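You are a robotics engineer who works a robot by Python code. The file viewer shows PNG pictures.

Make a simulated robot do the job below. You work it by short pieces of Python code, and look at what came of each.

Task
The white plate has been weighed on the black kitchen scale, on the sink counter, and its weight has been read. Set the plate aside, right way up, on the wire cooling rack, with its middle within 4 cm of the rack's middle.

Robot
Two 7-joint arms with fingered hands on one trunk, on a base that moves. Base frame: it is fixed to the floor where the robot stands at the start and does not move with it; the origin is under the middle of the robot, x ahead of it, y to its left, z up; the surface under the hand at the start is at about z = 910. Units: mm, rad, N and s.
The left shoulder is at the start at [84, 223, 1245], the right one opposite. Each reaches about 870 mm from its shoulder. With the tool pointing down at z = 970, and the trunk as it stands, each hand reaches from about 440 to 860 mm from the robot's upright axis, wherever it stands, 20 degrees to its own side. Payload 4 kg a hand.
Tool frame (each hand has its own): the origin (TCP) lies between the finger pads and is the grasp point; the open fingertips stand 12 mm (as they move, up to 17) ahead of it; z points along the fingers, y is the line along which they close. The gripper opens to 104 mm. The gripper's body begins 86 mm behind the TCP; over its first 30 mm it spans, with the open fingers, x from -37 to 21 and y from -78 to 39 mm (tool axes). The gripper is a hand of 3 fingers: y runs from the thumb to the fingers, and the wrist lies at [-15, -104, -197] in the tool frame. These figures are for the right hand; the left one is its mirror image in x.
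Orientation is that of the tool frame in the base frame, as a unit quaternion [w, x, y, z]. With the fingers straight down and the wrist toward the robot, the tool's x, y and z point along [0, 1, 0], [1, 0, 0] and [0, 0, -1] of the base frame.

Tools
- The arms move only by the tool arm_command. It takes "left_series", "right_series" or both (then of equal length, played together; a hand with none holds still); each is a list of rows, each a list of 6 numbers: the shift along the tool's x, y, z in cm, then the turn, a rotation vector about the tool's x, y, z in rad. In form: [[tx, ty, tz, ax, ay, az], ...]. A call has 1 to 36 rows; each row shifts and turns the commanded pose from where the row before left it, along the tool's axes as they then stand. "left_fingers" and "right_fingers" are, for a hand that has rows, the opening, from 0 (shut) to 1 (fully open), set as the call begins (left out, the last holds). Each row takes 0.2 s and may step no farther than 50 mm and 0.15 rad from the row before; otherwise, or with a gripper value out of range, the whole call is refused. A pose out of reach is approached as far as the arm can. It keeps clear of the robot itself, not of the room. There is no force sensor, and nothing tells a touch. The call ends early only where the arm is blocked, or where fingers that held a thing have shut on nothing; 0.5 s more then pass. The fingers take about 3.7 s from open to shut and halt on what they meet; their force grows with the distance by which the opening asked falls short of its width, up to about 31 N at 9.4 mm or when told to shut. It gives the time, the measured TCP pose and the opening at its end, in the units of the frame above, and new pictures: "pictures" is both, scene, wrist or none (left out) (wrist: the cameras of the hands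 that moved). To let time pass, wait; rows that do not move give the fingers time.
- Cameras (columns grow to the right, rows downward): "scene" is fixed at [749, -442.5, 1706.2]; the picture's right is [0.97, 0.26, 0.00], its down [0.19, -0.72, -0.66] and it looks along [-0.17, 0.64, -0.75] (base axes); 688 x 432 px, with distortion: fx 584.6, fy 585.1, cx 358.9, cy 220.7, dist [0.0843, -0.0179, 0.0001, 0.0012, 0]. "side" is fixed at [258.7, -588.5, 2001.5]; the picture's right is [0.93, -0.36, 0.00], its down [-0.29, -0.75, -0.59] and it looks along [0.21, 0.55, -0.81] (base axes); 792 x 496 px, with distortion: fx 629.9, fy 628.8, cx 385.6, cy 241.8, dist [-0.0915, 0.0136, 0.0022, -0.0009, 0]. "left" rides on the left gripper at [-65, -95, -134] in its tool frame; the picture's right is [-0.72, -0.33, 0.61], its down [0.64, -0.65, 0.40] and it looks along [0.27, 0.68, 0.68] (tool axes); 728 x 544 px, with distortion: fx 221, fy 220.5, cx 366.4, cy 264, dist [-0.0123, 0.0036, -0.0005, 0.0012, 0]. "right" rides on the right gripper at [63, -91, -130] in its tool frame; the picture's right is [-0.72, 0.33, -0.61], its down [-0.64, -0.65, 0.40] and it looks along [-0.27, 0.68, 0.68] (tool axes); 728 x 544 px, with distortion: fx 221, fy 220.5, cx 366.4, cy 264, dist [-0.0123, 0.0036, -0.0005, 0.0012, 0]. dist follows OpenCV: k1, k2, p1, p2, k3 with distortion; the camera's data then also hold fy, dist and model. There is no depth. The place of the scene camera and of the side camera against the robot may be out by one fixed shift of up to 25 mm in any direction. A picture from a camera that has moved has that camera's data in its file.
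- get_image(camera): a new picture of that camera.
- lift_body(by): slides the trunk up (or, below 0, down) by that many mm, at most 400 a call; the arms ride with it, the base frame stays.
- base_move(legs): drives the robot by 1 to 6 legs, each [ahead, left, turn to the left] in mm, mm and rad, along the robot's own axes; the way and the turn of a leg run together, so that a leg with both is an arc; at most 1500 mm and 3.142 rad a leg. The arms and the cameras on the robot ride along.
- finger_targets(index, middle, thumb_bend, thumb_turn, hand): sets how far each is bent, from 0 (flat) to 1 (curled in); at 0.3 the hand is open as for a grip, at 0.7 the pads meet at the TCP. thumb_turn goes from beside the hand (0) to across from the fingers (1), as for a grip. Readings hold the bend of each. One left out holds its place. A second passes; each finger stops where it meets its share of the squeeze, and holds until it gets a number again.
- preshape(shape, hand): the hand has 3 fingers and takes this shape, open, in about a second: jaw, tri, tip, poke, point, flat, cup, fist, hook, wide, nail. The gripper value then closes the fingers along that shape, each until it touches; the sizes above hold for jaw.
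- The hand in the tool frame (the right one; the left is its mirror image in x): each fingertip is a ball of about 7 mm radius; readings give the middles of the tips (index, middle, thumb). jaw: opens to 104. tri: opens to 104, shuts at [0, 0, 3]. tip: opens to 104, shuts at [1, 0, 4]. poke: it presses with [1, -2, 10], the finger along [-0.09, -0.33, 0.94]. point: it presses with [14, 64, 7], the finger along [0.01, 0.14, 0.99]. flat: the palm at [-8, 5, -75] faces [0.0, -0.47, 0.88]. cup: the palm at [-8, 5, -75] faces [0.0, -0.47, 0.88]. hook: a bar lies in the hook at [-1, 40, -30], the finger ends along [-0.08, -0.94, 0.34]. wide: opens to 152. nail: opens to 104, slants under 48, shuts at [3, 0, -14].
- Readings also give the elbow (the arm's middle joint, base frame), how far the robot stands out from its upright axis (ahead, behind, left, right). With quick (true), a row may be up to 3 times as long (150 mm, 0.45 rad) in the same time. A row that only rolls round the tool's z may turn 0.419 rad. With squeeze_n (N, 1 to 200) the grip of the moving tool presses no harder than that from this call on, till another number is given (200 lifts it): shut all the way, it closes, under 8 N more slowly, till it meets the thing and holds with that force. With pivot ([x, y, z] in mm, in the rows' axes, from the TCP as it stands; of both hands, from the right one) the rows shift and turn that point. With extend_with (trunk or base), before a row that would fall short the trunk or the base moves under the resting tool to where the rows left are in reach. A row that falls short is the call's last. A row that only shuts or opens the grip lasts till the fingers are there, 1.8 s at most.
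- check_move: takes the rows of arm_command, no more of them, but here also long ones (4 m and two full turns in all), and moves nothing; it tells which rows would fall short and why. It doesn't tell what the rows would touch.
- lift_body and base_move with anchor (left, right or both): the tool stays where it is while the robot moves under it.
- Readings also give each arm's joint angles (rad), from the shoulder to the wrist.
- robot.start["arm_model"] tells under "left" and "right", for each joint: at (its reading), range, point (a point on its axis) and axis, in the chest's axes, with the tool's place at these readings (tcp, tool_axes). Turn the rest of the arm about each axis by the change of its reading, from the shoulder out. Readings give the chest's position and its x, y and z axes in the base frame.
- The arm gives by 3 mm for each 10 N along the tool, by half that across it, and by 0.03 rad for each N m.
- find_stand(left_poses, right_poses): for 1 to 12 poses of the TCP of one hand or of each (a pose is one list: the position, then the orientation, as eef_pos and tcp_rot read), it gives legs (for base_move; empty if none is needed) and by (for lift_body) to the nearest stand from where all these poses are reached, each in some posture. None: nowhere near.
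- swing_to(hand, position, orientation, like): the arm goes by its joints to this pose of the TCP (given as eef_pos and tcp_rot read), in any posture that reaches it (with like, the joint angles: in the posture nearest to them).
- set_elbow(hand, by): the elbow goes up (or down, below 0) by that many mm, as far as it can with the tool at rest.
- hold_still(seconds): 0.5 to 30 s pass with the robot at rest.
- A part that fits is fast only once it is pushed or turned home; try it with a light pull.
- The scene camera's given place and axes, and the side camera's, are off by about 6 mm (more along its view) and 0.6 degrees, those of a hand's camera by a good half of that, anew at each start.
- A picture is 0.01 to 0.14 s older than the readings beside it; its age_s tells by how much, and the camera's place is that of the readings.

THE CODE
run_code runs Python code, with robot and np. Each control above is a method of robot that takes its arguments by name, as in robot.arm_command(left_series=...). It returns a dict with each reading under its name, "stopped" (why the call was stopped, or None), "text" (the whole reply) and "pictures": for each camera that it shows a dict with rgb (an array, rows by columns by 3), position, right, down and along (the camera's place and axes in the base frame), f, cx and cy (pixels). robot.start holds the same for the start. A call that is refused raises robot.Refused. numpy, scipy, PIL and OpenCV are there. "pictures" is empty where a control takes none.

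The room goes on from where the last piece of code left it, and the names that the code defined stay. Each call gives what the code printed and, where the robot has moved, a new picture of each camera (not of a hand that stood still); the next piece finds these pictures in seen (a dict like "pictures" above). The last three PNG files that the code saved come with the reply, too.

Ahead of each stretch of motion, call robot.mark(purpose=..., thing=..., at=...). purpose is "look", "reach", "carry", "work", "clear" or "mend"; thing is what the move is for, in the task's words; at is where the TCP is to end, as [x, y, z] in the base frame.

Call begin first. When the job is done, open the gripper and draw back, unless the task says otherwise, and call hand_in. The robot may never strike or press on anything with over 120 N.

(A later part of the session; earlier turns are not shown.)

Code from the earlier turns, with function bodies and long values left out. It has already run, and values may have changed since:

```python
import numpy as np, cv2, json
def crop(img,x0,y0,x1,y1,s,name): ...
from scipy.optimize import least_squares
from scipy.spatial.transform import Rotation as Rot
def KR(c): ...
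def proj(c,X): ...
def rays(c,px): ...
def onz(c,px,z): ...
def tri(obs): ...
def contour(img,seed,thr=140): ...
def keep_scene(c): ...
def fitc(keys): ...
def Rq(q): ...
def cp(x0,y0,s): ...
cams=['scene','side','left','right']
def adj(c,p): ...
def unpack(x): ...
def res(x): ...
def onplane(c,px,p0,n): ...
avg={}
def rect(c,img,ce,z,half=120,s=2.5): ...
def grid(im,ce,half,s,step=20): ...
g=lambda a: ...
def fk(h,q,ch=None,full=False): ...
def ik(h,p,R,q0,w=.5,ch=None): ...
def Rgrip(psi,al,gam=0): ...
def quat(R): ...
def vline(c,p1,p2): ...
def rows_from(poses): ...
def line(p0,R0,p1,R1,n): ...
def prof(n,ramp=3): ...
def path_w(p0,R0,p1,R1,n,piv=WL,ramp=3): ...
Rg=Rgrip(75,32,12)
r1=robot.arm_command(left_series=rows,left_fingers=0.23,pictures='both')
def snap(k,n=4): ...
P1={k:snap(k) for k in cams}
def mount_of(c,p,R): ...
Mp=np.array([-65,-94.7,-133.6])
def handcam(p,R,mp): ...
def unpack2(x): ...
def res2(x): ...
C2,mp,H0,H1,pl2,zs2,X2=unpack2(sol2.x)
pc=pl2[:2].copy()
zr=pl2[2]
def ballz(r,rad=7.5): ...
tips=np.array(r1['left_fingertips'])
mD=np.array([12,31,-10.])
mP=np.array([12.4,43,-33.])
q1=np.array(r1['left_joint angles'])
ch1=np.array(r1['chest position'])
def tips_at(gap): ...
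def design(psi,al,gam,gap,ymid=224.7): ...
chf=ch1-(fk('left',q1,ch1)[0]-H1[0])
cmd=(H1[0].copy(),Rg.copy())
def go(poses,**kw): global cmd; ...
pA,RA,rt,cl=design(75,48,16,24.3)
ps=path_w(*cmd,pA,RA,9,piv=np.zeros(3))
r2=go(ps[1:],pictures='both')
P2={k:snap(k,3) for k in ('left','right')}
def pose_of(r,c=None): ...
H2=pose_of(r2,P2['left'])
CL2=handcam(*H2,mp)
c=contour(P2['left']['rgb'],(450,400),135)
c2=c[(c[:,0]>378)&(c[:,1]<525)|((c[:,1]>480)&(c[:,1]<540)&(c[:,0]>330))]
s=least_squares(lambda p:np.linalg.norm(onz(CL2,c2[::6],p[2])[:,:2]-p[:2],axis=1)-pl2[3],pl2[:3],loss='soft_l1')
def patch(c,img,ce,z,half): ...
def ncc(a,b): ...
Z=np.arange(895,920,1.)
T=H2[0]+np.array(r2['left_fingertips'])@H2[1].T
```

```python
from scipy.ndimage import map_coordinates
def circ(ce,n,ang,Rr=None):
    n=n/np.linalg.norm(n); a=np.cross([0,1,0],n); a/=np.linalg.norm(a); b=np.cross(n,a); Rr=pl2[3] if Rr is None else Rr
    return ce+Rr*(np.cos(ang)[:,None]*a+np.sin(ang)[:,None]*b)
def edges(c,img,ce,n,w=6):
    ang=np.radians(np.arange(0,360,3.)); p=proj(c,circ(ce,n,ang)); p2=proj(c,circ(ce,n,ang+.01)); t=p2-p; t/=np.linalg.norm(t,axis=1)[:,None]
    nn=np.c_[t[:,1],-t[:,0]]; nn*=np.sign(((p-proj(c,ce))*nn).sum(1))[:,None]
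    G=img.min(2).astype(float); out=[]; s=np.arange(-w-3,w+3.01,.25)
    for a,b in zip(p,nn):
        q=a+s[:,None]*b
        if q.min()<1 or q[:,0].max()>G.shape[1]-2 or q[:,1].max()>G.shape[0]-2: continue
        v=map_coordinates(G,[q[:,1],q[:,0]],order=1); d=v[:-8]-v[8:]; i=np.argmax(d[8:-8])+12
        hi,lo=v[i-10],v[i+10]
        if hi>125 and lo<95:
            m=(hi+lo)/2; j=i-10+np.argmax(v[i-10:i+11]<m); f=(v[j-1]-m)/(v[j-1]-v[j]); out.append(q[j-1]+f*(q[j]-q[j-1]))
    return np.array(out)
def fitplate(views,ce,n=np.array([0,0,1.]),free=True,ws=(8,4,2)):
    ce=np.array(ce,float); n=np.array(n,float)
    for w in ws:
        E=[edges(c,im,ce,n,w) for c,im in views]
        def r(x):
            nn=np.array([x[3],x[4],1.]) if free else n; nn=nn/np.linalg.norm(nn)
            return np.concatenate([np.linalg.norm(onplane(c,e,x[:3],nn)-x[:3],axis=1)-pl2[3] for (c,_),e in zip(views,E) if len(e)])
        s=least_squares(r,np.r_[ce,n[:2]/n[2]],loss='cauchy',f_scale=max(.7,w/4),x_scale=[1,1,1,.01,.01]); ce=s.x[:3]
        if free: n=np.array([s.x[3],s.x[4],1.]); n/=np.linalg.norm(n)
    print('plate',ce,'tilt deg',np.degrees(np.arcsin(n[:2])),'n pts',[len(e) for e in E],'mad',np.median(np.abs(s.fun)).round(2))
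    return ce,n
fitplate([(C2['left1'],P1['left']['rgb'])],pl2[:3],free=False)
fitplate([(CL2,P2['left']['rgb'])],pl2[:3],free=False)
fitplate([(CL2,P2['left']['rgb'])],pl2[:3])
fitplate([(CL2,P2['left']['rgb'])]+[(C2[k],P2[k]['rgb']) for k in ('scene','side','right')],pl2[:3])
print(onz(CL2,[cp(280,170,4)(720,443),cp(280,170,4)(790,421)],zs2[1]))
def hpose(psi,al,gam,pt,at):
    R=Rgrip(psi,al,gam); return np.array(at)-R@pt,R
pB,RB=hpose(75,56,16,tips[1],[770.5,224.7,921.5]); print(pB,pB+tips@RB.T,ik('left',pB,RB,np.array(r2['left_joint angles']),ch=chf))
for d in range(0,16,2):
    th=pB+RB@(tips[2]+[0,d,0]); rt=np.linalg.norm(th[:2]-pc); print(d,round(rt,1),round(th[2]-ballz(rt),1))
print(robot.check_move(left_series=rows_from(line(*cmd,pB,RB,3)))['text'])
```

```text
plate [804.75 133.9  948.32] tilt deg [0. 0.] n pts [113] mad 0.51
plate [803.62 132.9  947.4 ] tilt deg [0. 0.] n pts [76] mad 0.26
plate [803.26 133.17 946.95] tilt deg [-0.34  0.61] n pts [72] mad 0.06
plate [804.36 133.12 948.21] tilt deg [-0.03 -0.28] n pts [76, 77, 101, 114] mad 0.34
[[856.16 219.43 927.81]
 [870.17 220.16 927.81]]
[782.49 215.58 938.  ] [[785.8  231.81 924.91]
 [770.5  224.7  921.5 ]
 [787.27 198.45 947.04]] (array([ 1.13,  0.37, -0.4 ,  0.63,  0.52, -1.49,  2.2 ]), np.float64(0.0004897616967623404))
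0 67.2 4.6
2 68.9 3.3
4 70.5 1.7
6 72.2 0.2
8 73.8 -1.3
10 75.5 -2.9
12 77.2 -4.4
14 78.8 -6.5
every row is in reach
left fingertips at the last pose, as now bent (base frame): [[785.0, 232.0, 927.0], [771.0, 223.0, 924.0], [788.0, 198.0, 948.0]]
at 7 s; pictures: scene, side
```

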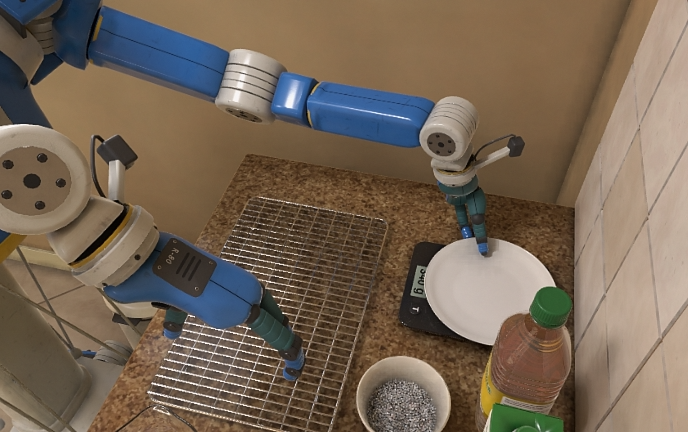

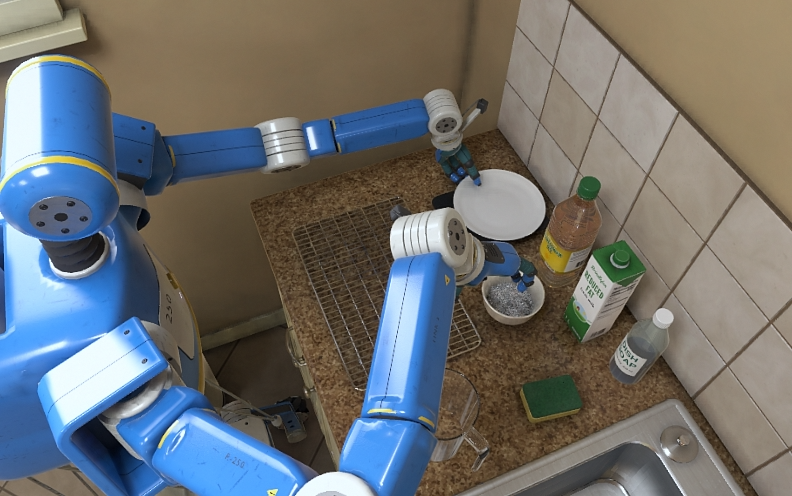

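```python
print(robot.check_move(left_series=[[0,0,0,0,0,0]])['text'], cmd[0]+np.array(r2['left_fingertips'])@cmd[1].T)
pB,RB=hpose(75,56,16,tips[1],[770.3,225.5,921.3])
robot.mark(purpose='reach',thing='white plate',at=[float(v) for v in pB])
r3=go(line(*cmd,pB,RB,3)[1:],squeeze_n=5)
print(pose_of(r3)[0]+np.array(r3['left_fingertips'])@pose_of(r3)[1].T)
if abs(r3['left_fingertips'][1][1]-19.1)<.6 and r3['stopped'] is None:
    r4=robot.finger_targets(thumb_bend=0.75,hand='left'); print('\n'.join(l for l in r4['text'].split('\n') if not l.startswith('right')))
P3={k:snap(k,3) for k in ('left','right')}
crop(g(P3['left']['rgb']),280,170,580,470,4,'c1.png')
crop(g(P3['right']['rgb']),40,40,280,230,5,'c2.png')
```

```text
every row is in reach
left fingertips at the last pose, as now bent (base frame): [[785.0, 232.0, 919.0], [771.0, 223.0, 917.0], [787.0, 202.0, 945.0]] [[785.91 232.24 916.74]
 [771.22 223.08 915.03]
 [786.5  202.16 943.19]]
stopped None cmd [782.29 216.38 937.8 ] rot err [0.03 0.12 0.08]
time: 8.8
left_eef_pos: [783.4, 216.0, 939.4]
left_tcp_rot: [0.169, -0.163, 0.934, -0.27]
left_finger_gap: 25.5
left_shape: jaw
left_bend: [0.61, 0.61, 0.6, 1.0]
left_fingertips: [[-6.4, 19.6, 4.5], [11.2, 19.1, 1.9], [0.5, -19.8, 2.4]]
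left_joint angles: [1.134, 0.368, -0.393, 0.628, 0.522, -1.489, 2.201]
left_elbow: [390.9, 261.4, 1152.2]
left joints allow a turn about the tool's z of: [2.793, -0.175]
stands out: [822.0, 306.0, 337.0, 534.0]
chest position: [3.9, -0.4, 1240.1]
[[786.73 232.21 926.31]
 [770.13 226.02 924.66]
 [788.14 198.86 948.45]]
time: 10.2
left_eef_pos: [783.3, 215.5, 940.1]
left_tcp_rot: [0.17, -0.163, 0.933, -0.271]
left_finger_gap: 16.3
left_shape: fingers
left_bend: [0.61, 0.61, 0.65, 1.0]
left_fingertips: [[-6.4, 19.6, 4.5], [11.2, 19.1, 1.9], [-0.3, -11.4, 1.5]]
left_joint angles: [1.133, 0.37, -0.393, 0.635, 0.524, -1.492, 2.203]
left_elbow: [389.7, 266.6, 1148.3]
trunk travel left (down, up): [-655.0, 285.0]
robot x, y, heading: [3.0, 1.0, 0.0]
stands out: [822.0, 306.0, 337.0, 535.0]
chest position: [3.5, -2.0, 1238.7]
chest axes: [[1.0, 0.0, -0.0029], [0.0001, 1.0, 0.0011], [0.0029, -0.0011, 1.0]]
at 10 s; pictures: scene, left, side, c1.png, c2.png
```

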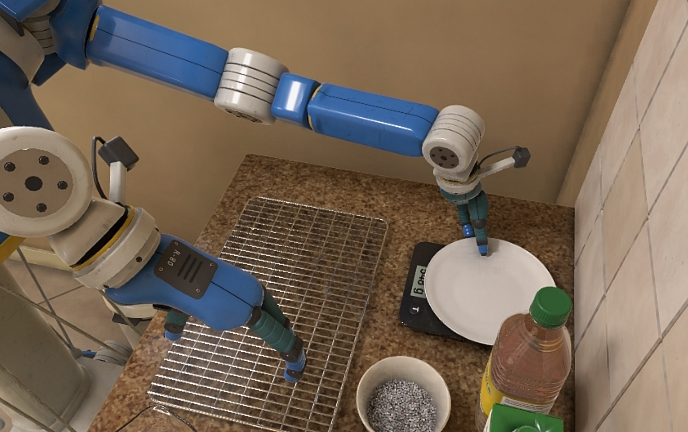

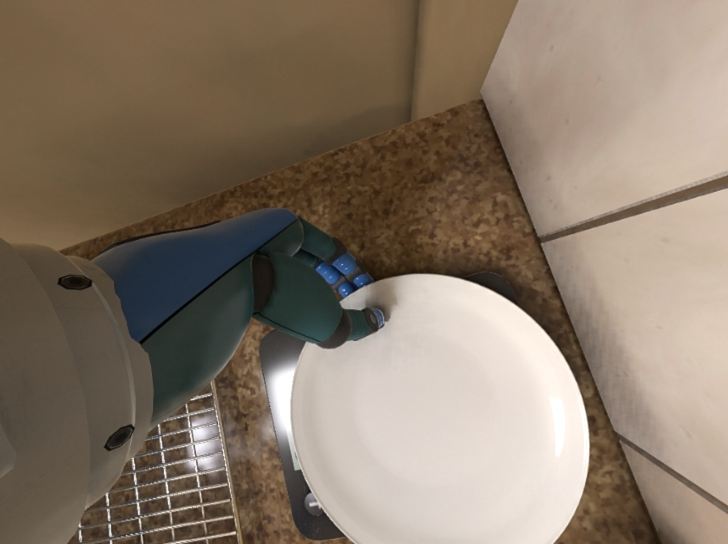

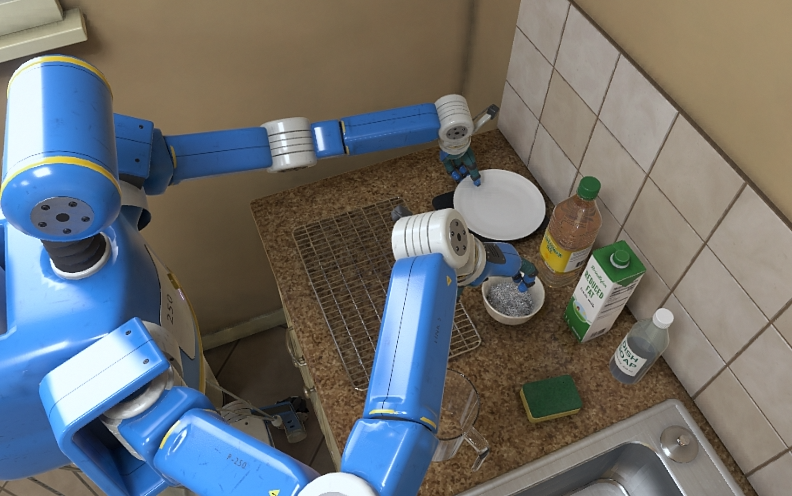

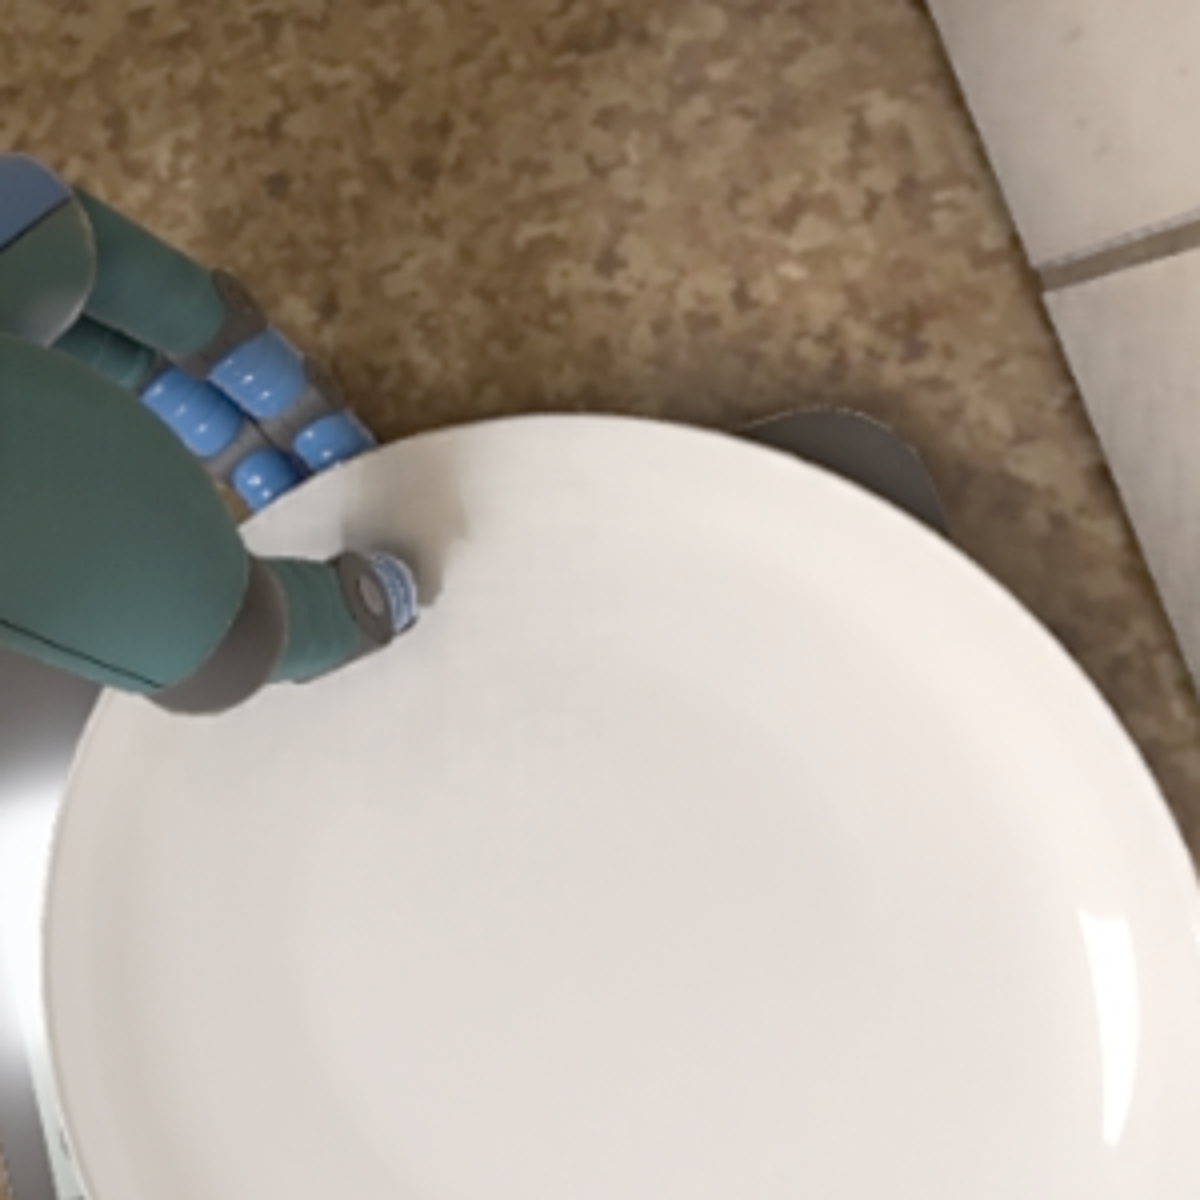

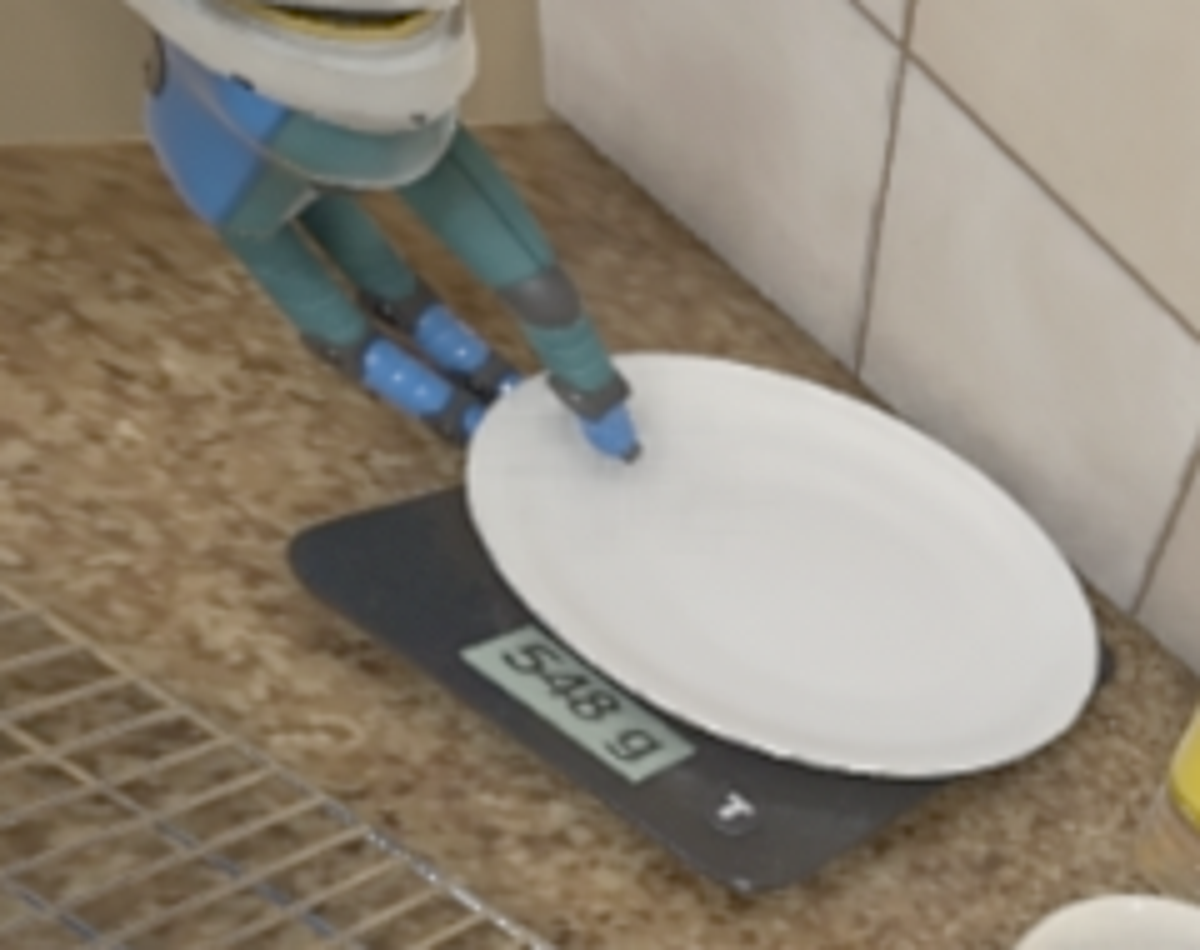

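```python
# command frame sits about 1.7 mm higher than I had booked it
cmd=(cmd[0]+np.array([0.3,-0.2,1.7]),cmd[1])
o=np.array([-np.cos(np.radians(75)),np.sin(np.radians(75)),0])
ps=[(cmd[0]+o*d+np.array([0,0,dz]),cmd[1]) for d,dz in [(1.5,-.6),(4.5,-.8),(8.5,-.8),(12.5,-.8),(15.5,-.8),(17,-.8)]]
robot.mark(purpose='work',thing='white plate',at=[float(v) for v in ps[-1][0]])
r5=go(ps)
P5={k:snap(k,3) for k in cams}
H5=pose_of(r5,P5['left']); CL5=handcam(*H5,mp)
ce5,n5=fitplate([(CL5,P5['left']['rgb'])]+[(C2[k],P5[k]['rgb']) for k in ('scene','side')],pl2[:3]+o*14)
T=H5[0]+np.array(r5['left_fingertips'])@H5[1].T; print(T,np.linalg.norm(T[:,:2]-ce5[:2],axis=1))
crop(g(P5['left']['rgb']),280,170,580,470,4,'c1.png')
crop(g(P5['right']['rgb']),40,40,280,230,5,'c2.png')
```

```text
stopped None cmd [778.19 232.6  938.7 ] rot err [0.18 0.02 0.07]
time: 11.8
left_eef_pos: [777.7, 233.7, 940.6]
left_tcp_rot: [0.17, -0.163, 0.933, -0.271]
left_finger_gap: 17.1
left_shape: fingers
left_bend: [0.61, 0.61, 0.66, 1.0]
left_fingertips: [[-6.4, 19.6, 4.5], [11.2, 19.1, 1.9], [0.9, -12.0, 3.4]]
left_joint angles: [1.098, 0.403, -0.38, 0.689, 0.529, -1.511, 2.189]
left_elbow: [383.8, 278.2, 1140.8]
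left joints allow a turn about the tool's z of: [1.92, -0.175]
stands out: [817.0, 306.0, 350.0, 535.0]
chest position: [3.1, -2.2, 1238.7]
tcp by camera [777.44 232.18 941.51]
plate [800.41 149.31 947.93] tilt deg [-0.24 -0.28] n pts [62, 82, 100] mad 0.26
[[780.93 249.13 927.94]
 [764.33 242.92 926.25]
 [780.7  221.45 944.88]] [101.7  100.32  74.79]
at 12 s; pictures: scene, left, side, c1.png, c2.png
```

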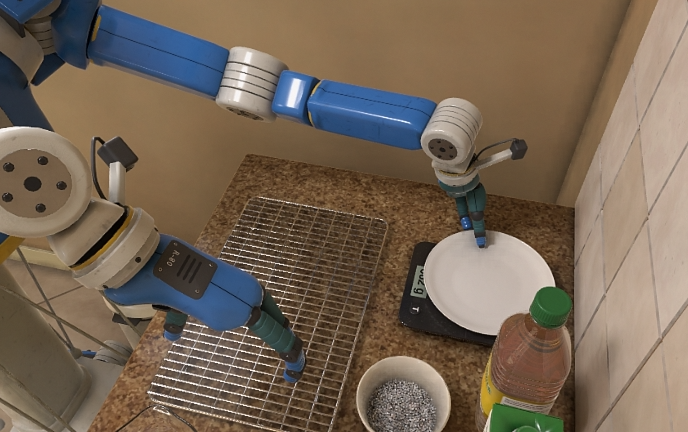

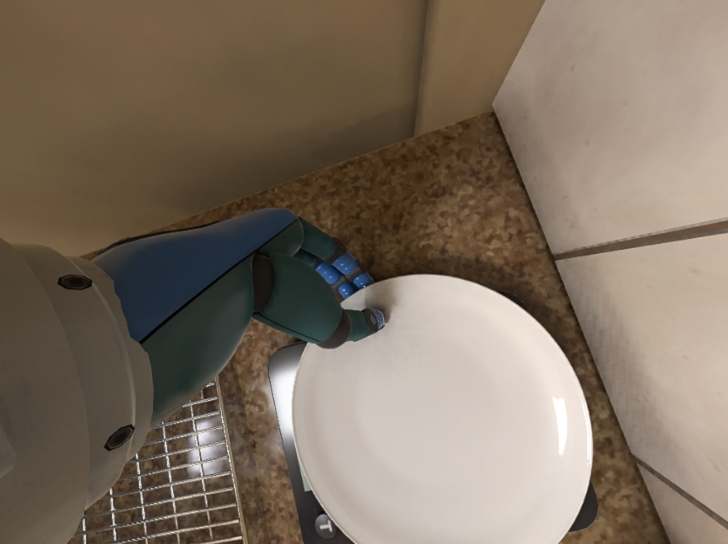

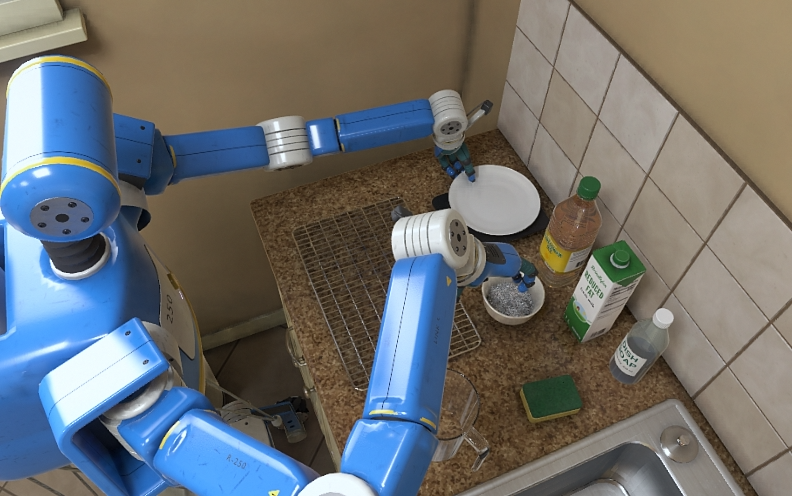

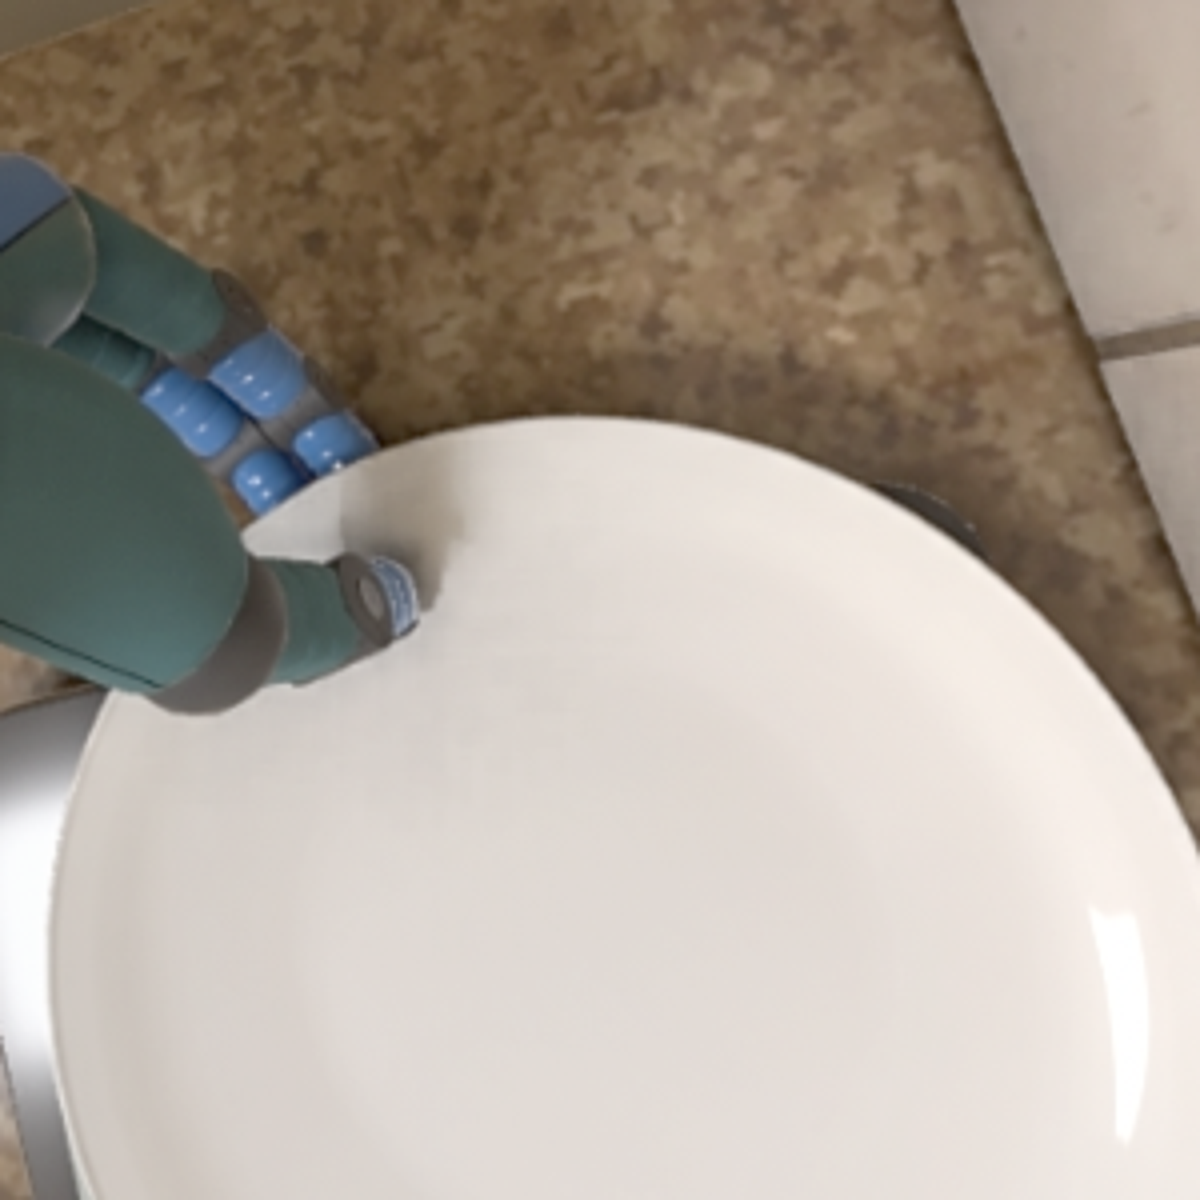

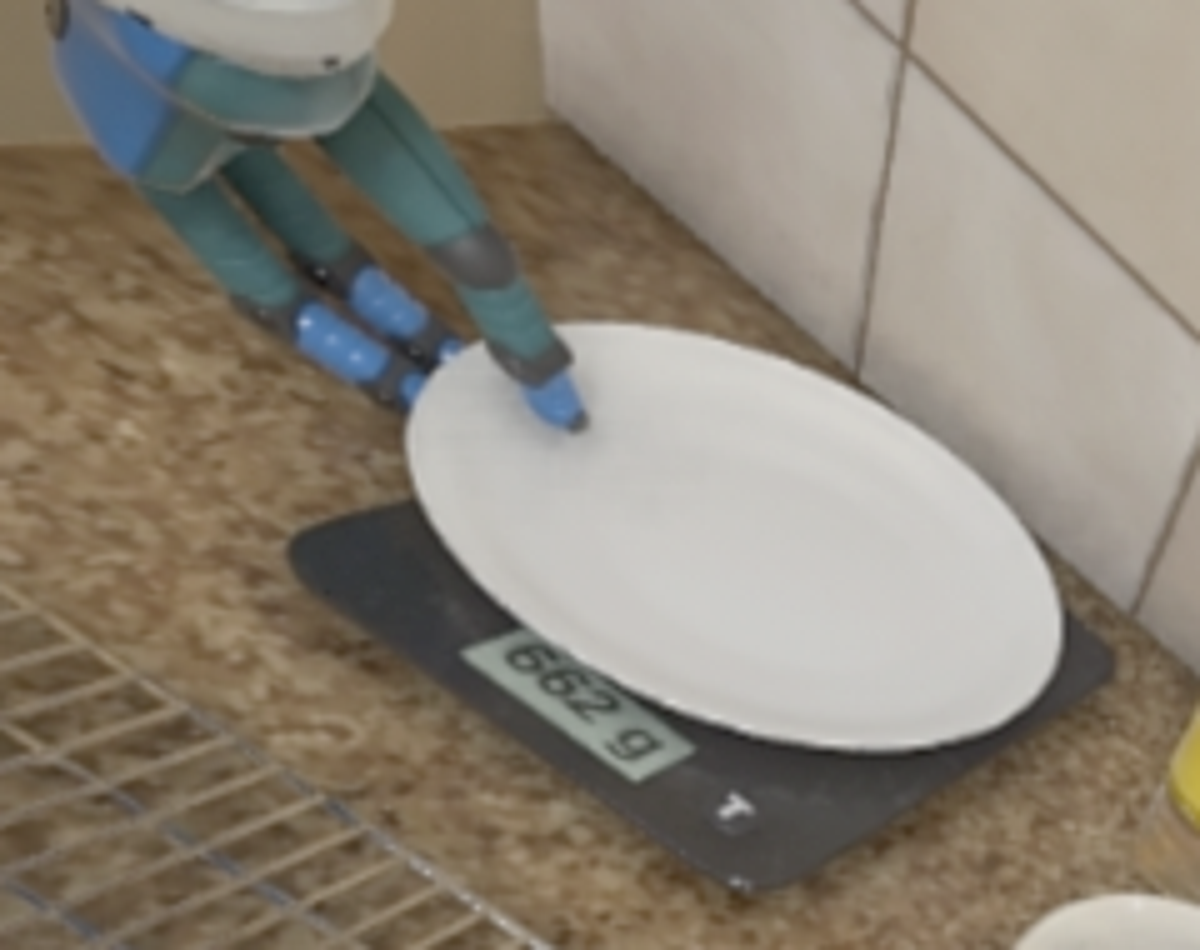

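```python
th0=np.array(r5['left_fingertips'][2]); th1=np.array([0.3,-10.3,3.]); W0=cmd[0]+cmd[1]@th0
ps=[]
for t in prof(7,2)[1:]:
    ps.append(hpose(75,56-22*t,16,th0+(th1-th0)*t,W0+o*2.6*t+np.array([0,0,5.0*min(1,t*1.3)])))
for p,R in ps: print(p,(p+R@np.array(r5['left_fingertips'][1])),(p+R@np.array([11,9.5,4])))
robot.mark(purpose='reach',thing='white plate',at=[float(v) for v in ps[-1][0]])
r6=go(ps,left_fingers=0,squeeze_n=9)
def look(r,ce,n=np.array([0,0,1.]),box=(0,20,280,230)):
    Pn={k:snap(k,3) for k in cams}
    H=pose_of(r,Pn['left']); CL=handcam(*H,mp)
    ce,n=fitplate([(CL,Pn['left']['rgb'])]+[(C2[k],Pn[k]['rgb']) for k in ('scene','side')],ce,n,ws=(14,8,4,2))
    T=H[0]+np.array(r['left_fingertips'])@H[1].T; d=T-ce; h=d@n
    print('tips',T,'r',np.linalg.norm(d-h[:,None]*n,axis=1),'h',h); print('in tool',(ce-H[0])@H[1],n@H[1])
    crop(g(Pn['left']['rgb']),280,170,580,470,4,'c1.png'); crop(g(Pn['right']['rgb']),*box,4,'c2.png')
    return Pn,H,ce,n
P6,H6,ce6,n6=look(r6,ce5)
```

```text
[778.17 232.55 938.86] [764.99 242.17 923.78] [768.06 233.72 927.75]
[778.14 232.44 939.22] [765.16 241.3  923.5 ] [768.17 233.06 927.93]
[778.1  232.24 939.82] [765.44 239.9  923.24] [768.35 232.   928.32]
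[778.07 231.99 940.5 ] [765.75 238.39 923.15] [768.55 230.9  928.86]
[778.04 231.72 941.06] [766.08 236.81 923.04] [768.76 229.76 929.35]
[778.03 231.52 940.75] [766.31 235.71 922.35] [768.91 228.99 929.02]
[778.03 231.42 940.61] [766.42 235.15 922.03] [768.98 228.6  928.89]
stopped None cmd [778.03 231.42 940.61] rot err [-0.2   0.04 -0.25]
time: 14.2
left_eef_pos: [778.0, 233.7, 940.4]
left_tcp_rot: [0.181, -0.181, 0.859, -0.444]
left_finger_gap: 0.3
left_shape: jaw
left_bend: [0.7, 0.71, 0.67, 1.0]
left_fingertips: [[-6.2, 3.2, 3.6], [11.4, 3.1, 3.0], [1.0, -11.3, 1.9]]
left_joint angles: [0.96, 0.468, -0.206, 0.798, 0.784, -1.407, 2.115]
left_elbow: [362.5, 316.9, 1112.4]
left joints allow a turn about the tool's z of: [1.745, -0.175]
stands out: [798.0, 306.0, 385.0, 533.0]
chest position: [4.1, -0.3, 1239.3]
tcp by camera [777.08 232.83 939.74]
plate [800.91 146.38 948.23] tilt deg [-0.21 -0.59] n pts [104, 84, 99] mad 0.39
tips [[784.14 235.41 936.4 ]
 [768.58 227.48 934.17]
 [779.26 225.36 948.25]] r [90.48 87.19 81.89] h [-12.68 -14.77  -0.71]
in tool [ 19.43 -57.22  67.16] [-0.14 -0.83 -0.53]
at 14 s; pictures: scene, left, side, c1.png, c2.png
```

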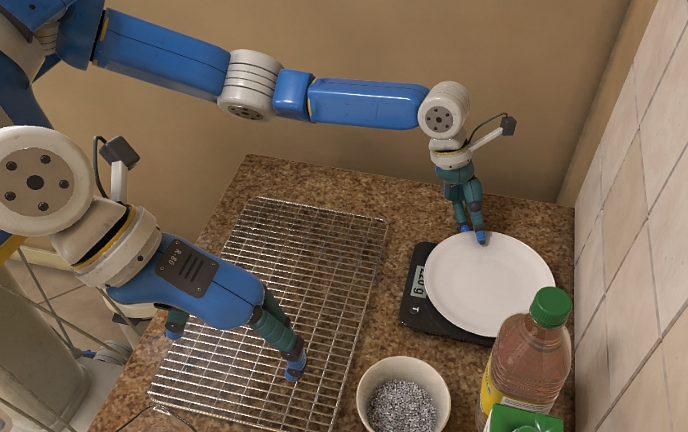

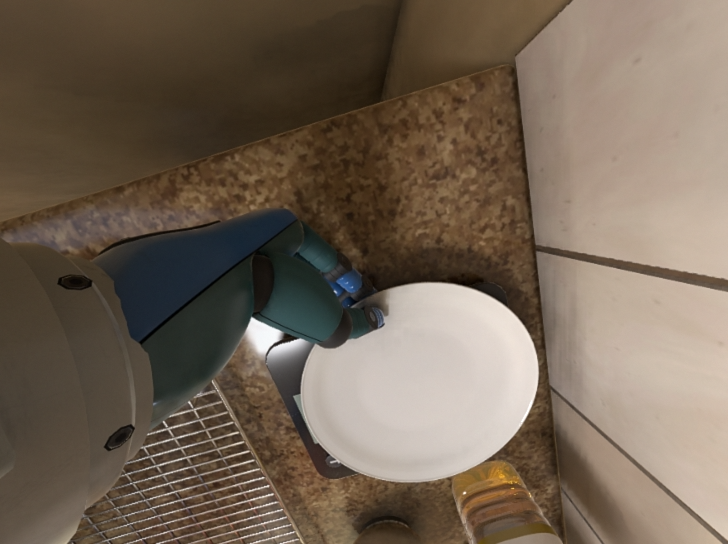

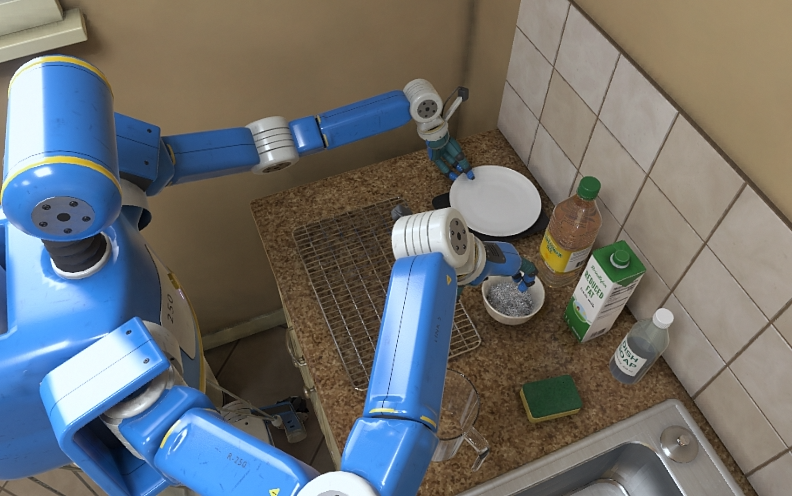

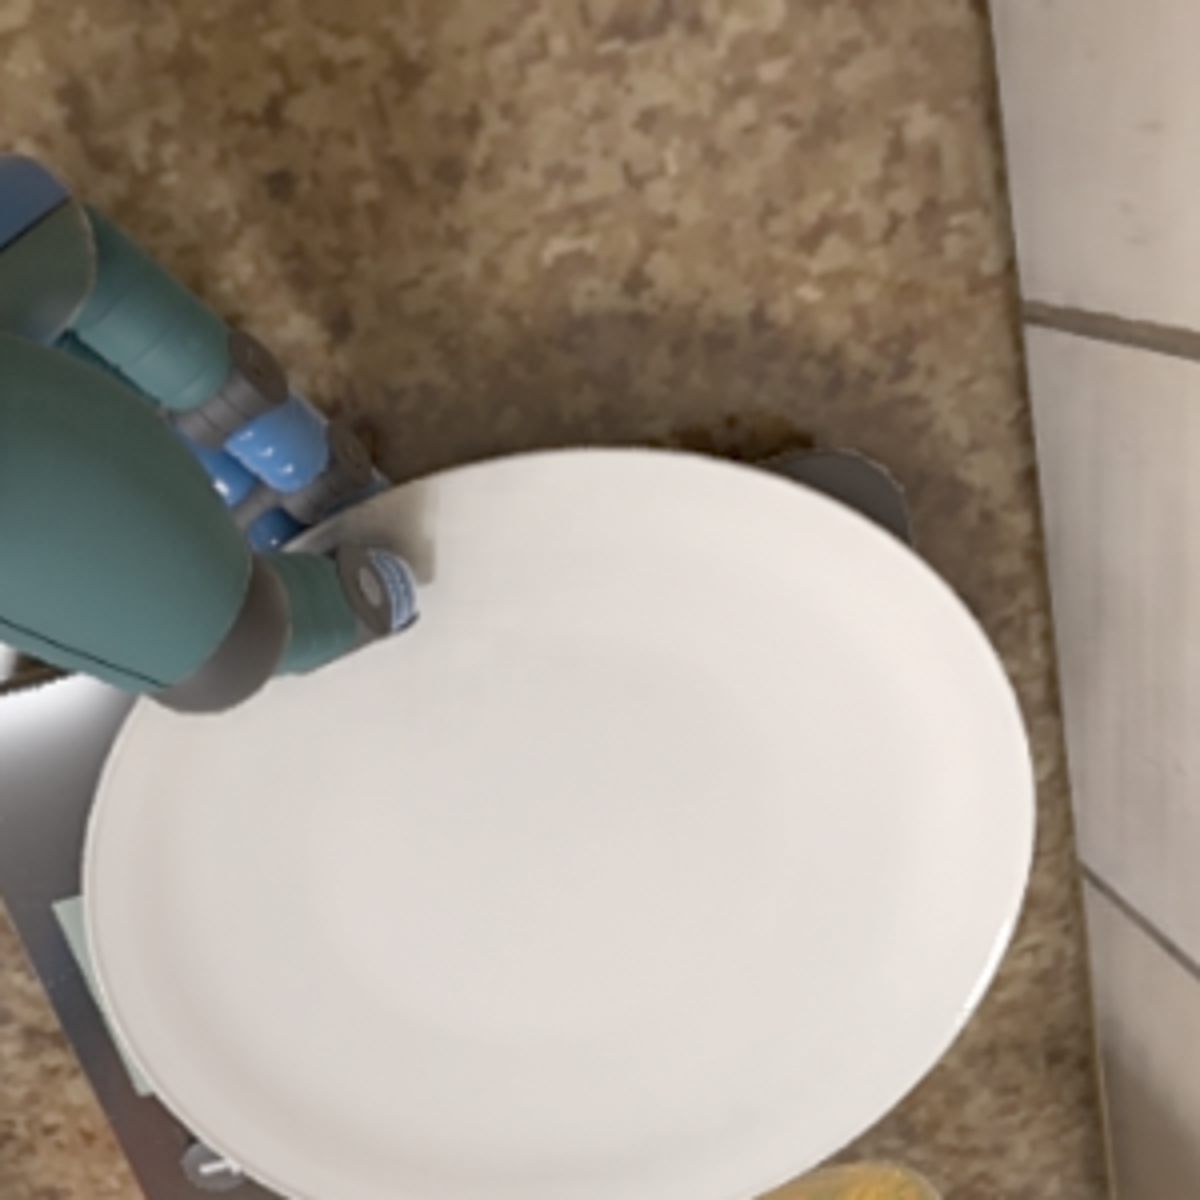

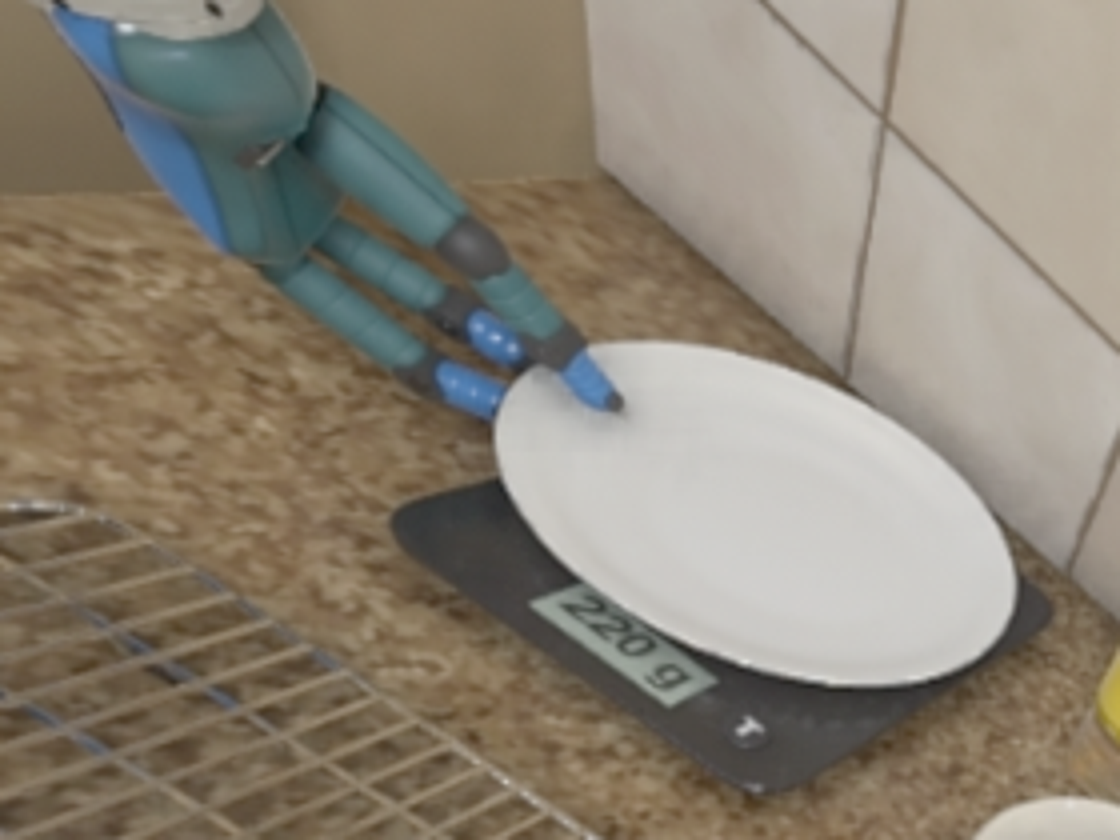

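```python
pv=np.array([0.5,-4,2.5]); W1=cmd[0]+cmd[1]@pv
ps=[hpose(75,34-27*t,16,pv,W1+np.array([0,0,20*t])) for t in prof(9,3)[1:]]
print(robot.check_move(left_series=rows_from([cmd]+ps))['text'], ik('left',*ps[-1],np.array(r6['left_joint angles']),ch=chf))
print([round((p+R@np.array([12,33,-32]))[2]-10,1) for p,R in ps],[round((p+R@np.array([12,39,-80]))[2],1) for p,R in ps])
robot.mark(purpose='carry',thing='white plate',at=[float(v) for v in ps[-1][0]])
r7=go([cmd]+ps,left_fingers=0,squeeze_n=200)
P7,H7,ce7,n7=look(r7,ce6+[0,0,10],np.array([0.03,-.11,1]))
```

```text
every row is in reach
left fingertips at the last pose, as now bent (base frame): [[785.0, 230.0, 957.0], [770.0, 223.0, 955.0], [779.0, 227.0, 969.0]] (array([ 0.87,  0.45,  0.07,  0.73,  1.09, -1.33,  1.89]), np.float64(0.001083855366566386))
[np.float64(918.5), np.float64(918.4), np.float64(918.3), np.float64(918.3), np.float64(918.4), np.float64(918.7), np.float64(919.0), np.float64(919.3), np.float64(919.4)] [np.float64(948.6), np.float64(946.8), np.float64(944.1), np.float64(940.6), np.float64(937.2), np.float64(933.8), np.float64(931.4), np.float64(929.9), np.float64(929.1)]
stopped None cmd [778.37 230.13 958.85] rot err [-0.3   0.09  0.03]
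time: 16.6
left_eef_pos: [779.4, 230.2, 957.7]
left_tcp_rot: [0.188, -0.188, 0.725, -0.635]
left_finger_gap: 0.5
left_shape: jaw
left_bend: [0.72, 0.71, 0.67, 1.0]
left_fingertips: [[-5.7, -2.0, 2.0], [7.3, 4.9, 2.8], [4.8, -10.4, 1.9]]
left_joint angles: [0.873, 0.454, 0.061, 0.731, 1.087, -1.323, 1.894]
left_elbow: [345.0, 325.5, 1088.7]
left joints allow a turn about the tool's z of: [1.396, -0.175]
stands out: [796.0, 306.0, 439.0, 533.0]
chest position: [4.4, 0.1, 1239.3]
tcp by camera [777.44 232.42 958.21]
plate [786.7  142.4  962.39] tilt deg [-15.75  -5.74] n pts [92, 96, 92] mad 0.53
tips [[784.4  232.28 959.89]
 [773.42 225.8  952.5 ]
 [775.62 225.97 967.87]] r [89.3  83.83 84.48] h [-10.76 -14.2   -0.1 ]
in tool [ 38.22 -15.56  79.31] [ 0.25 -0.95 -0.17]
at 17 s; pictures: scene, left, side, c1.png, c2.png
```

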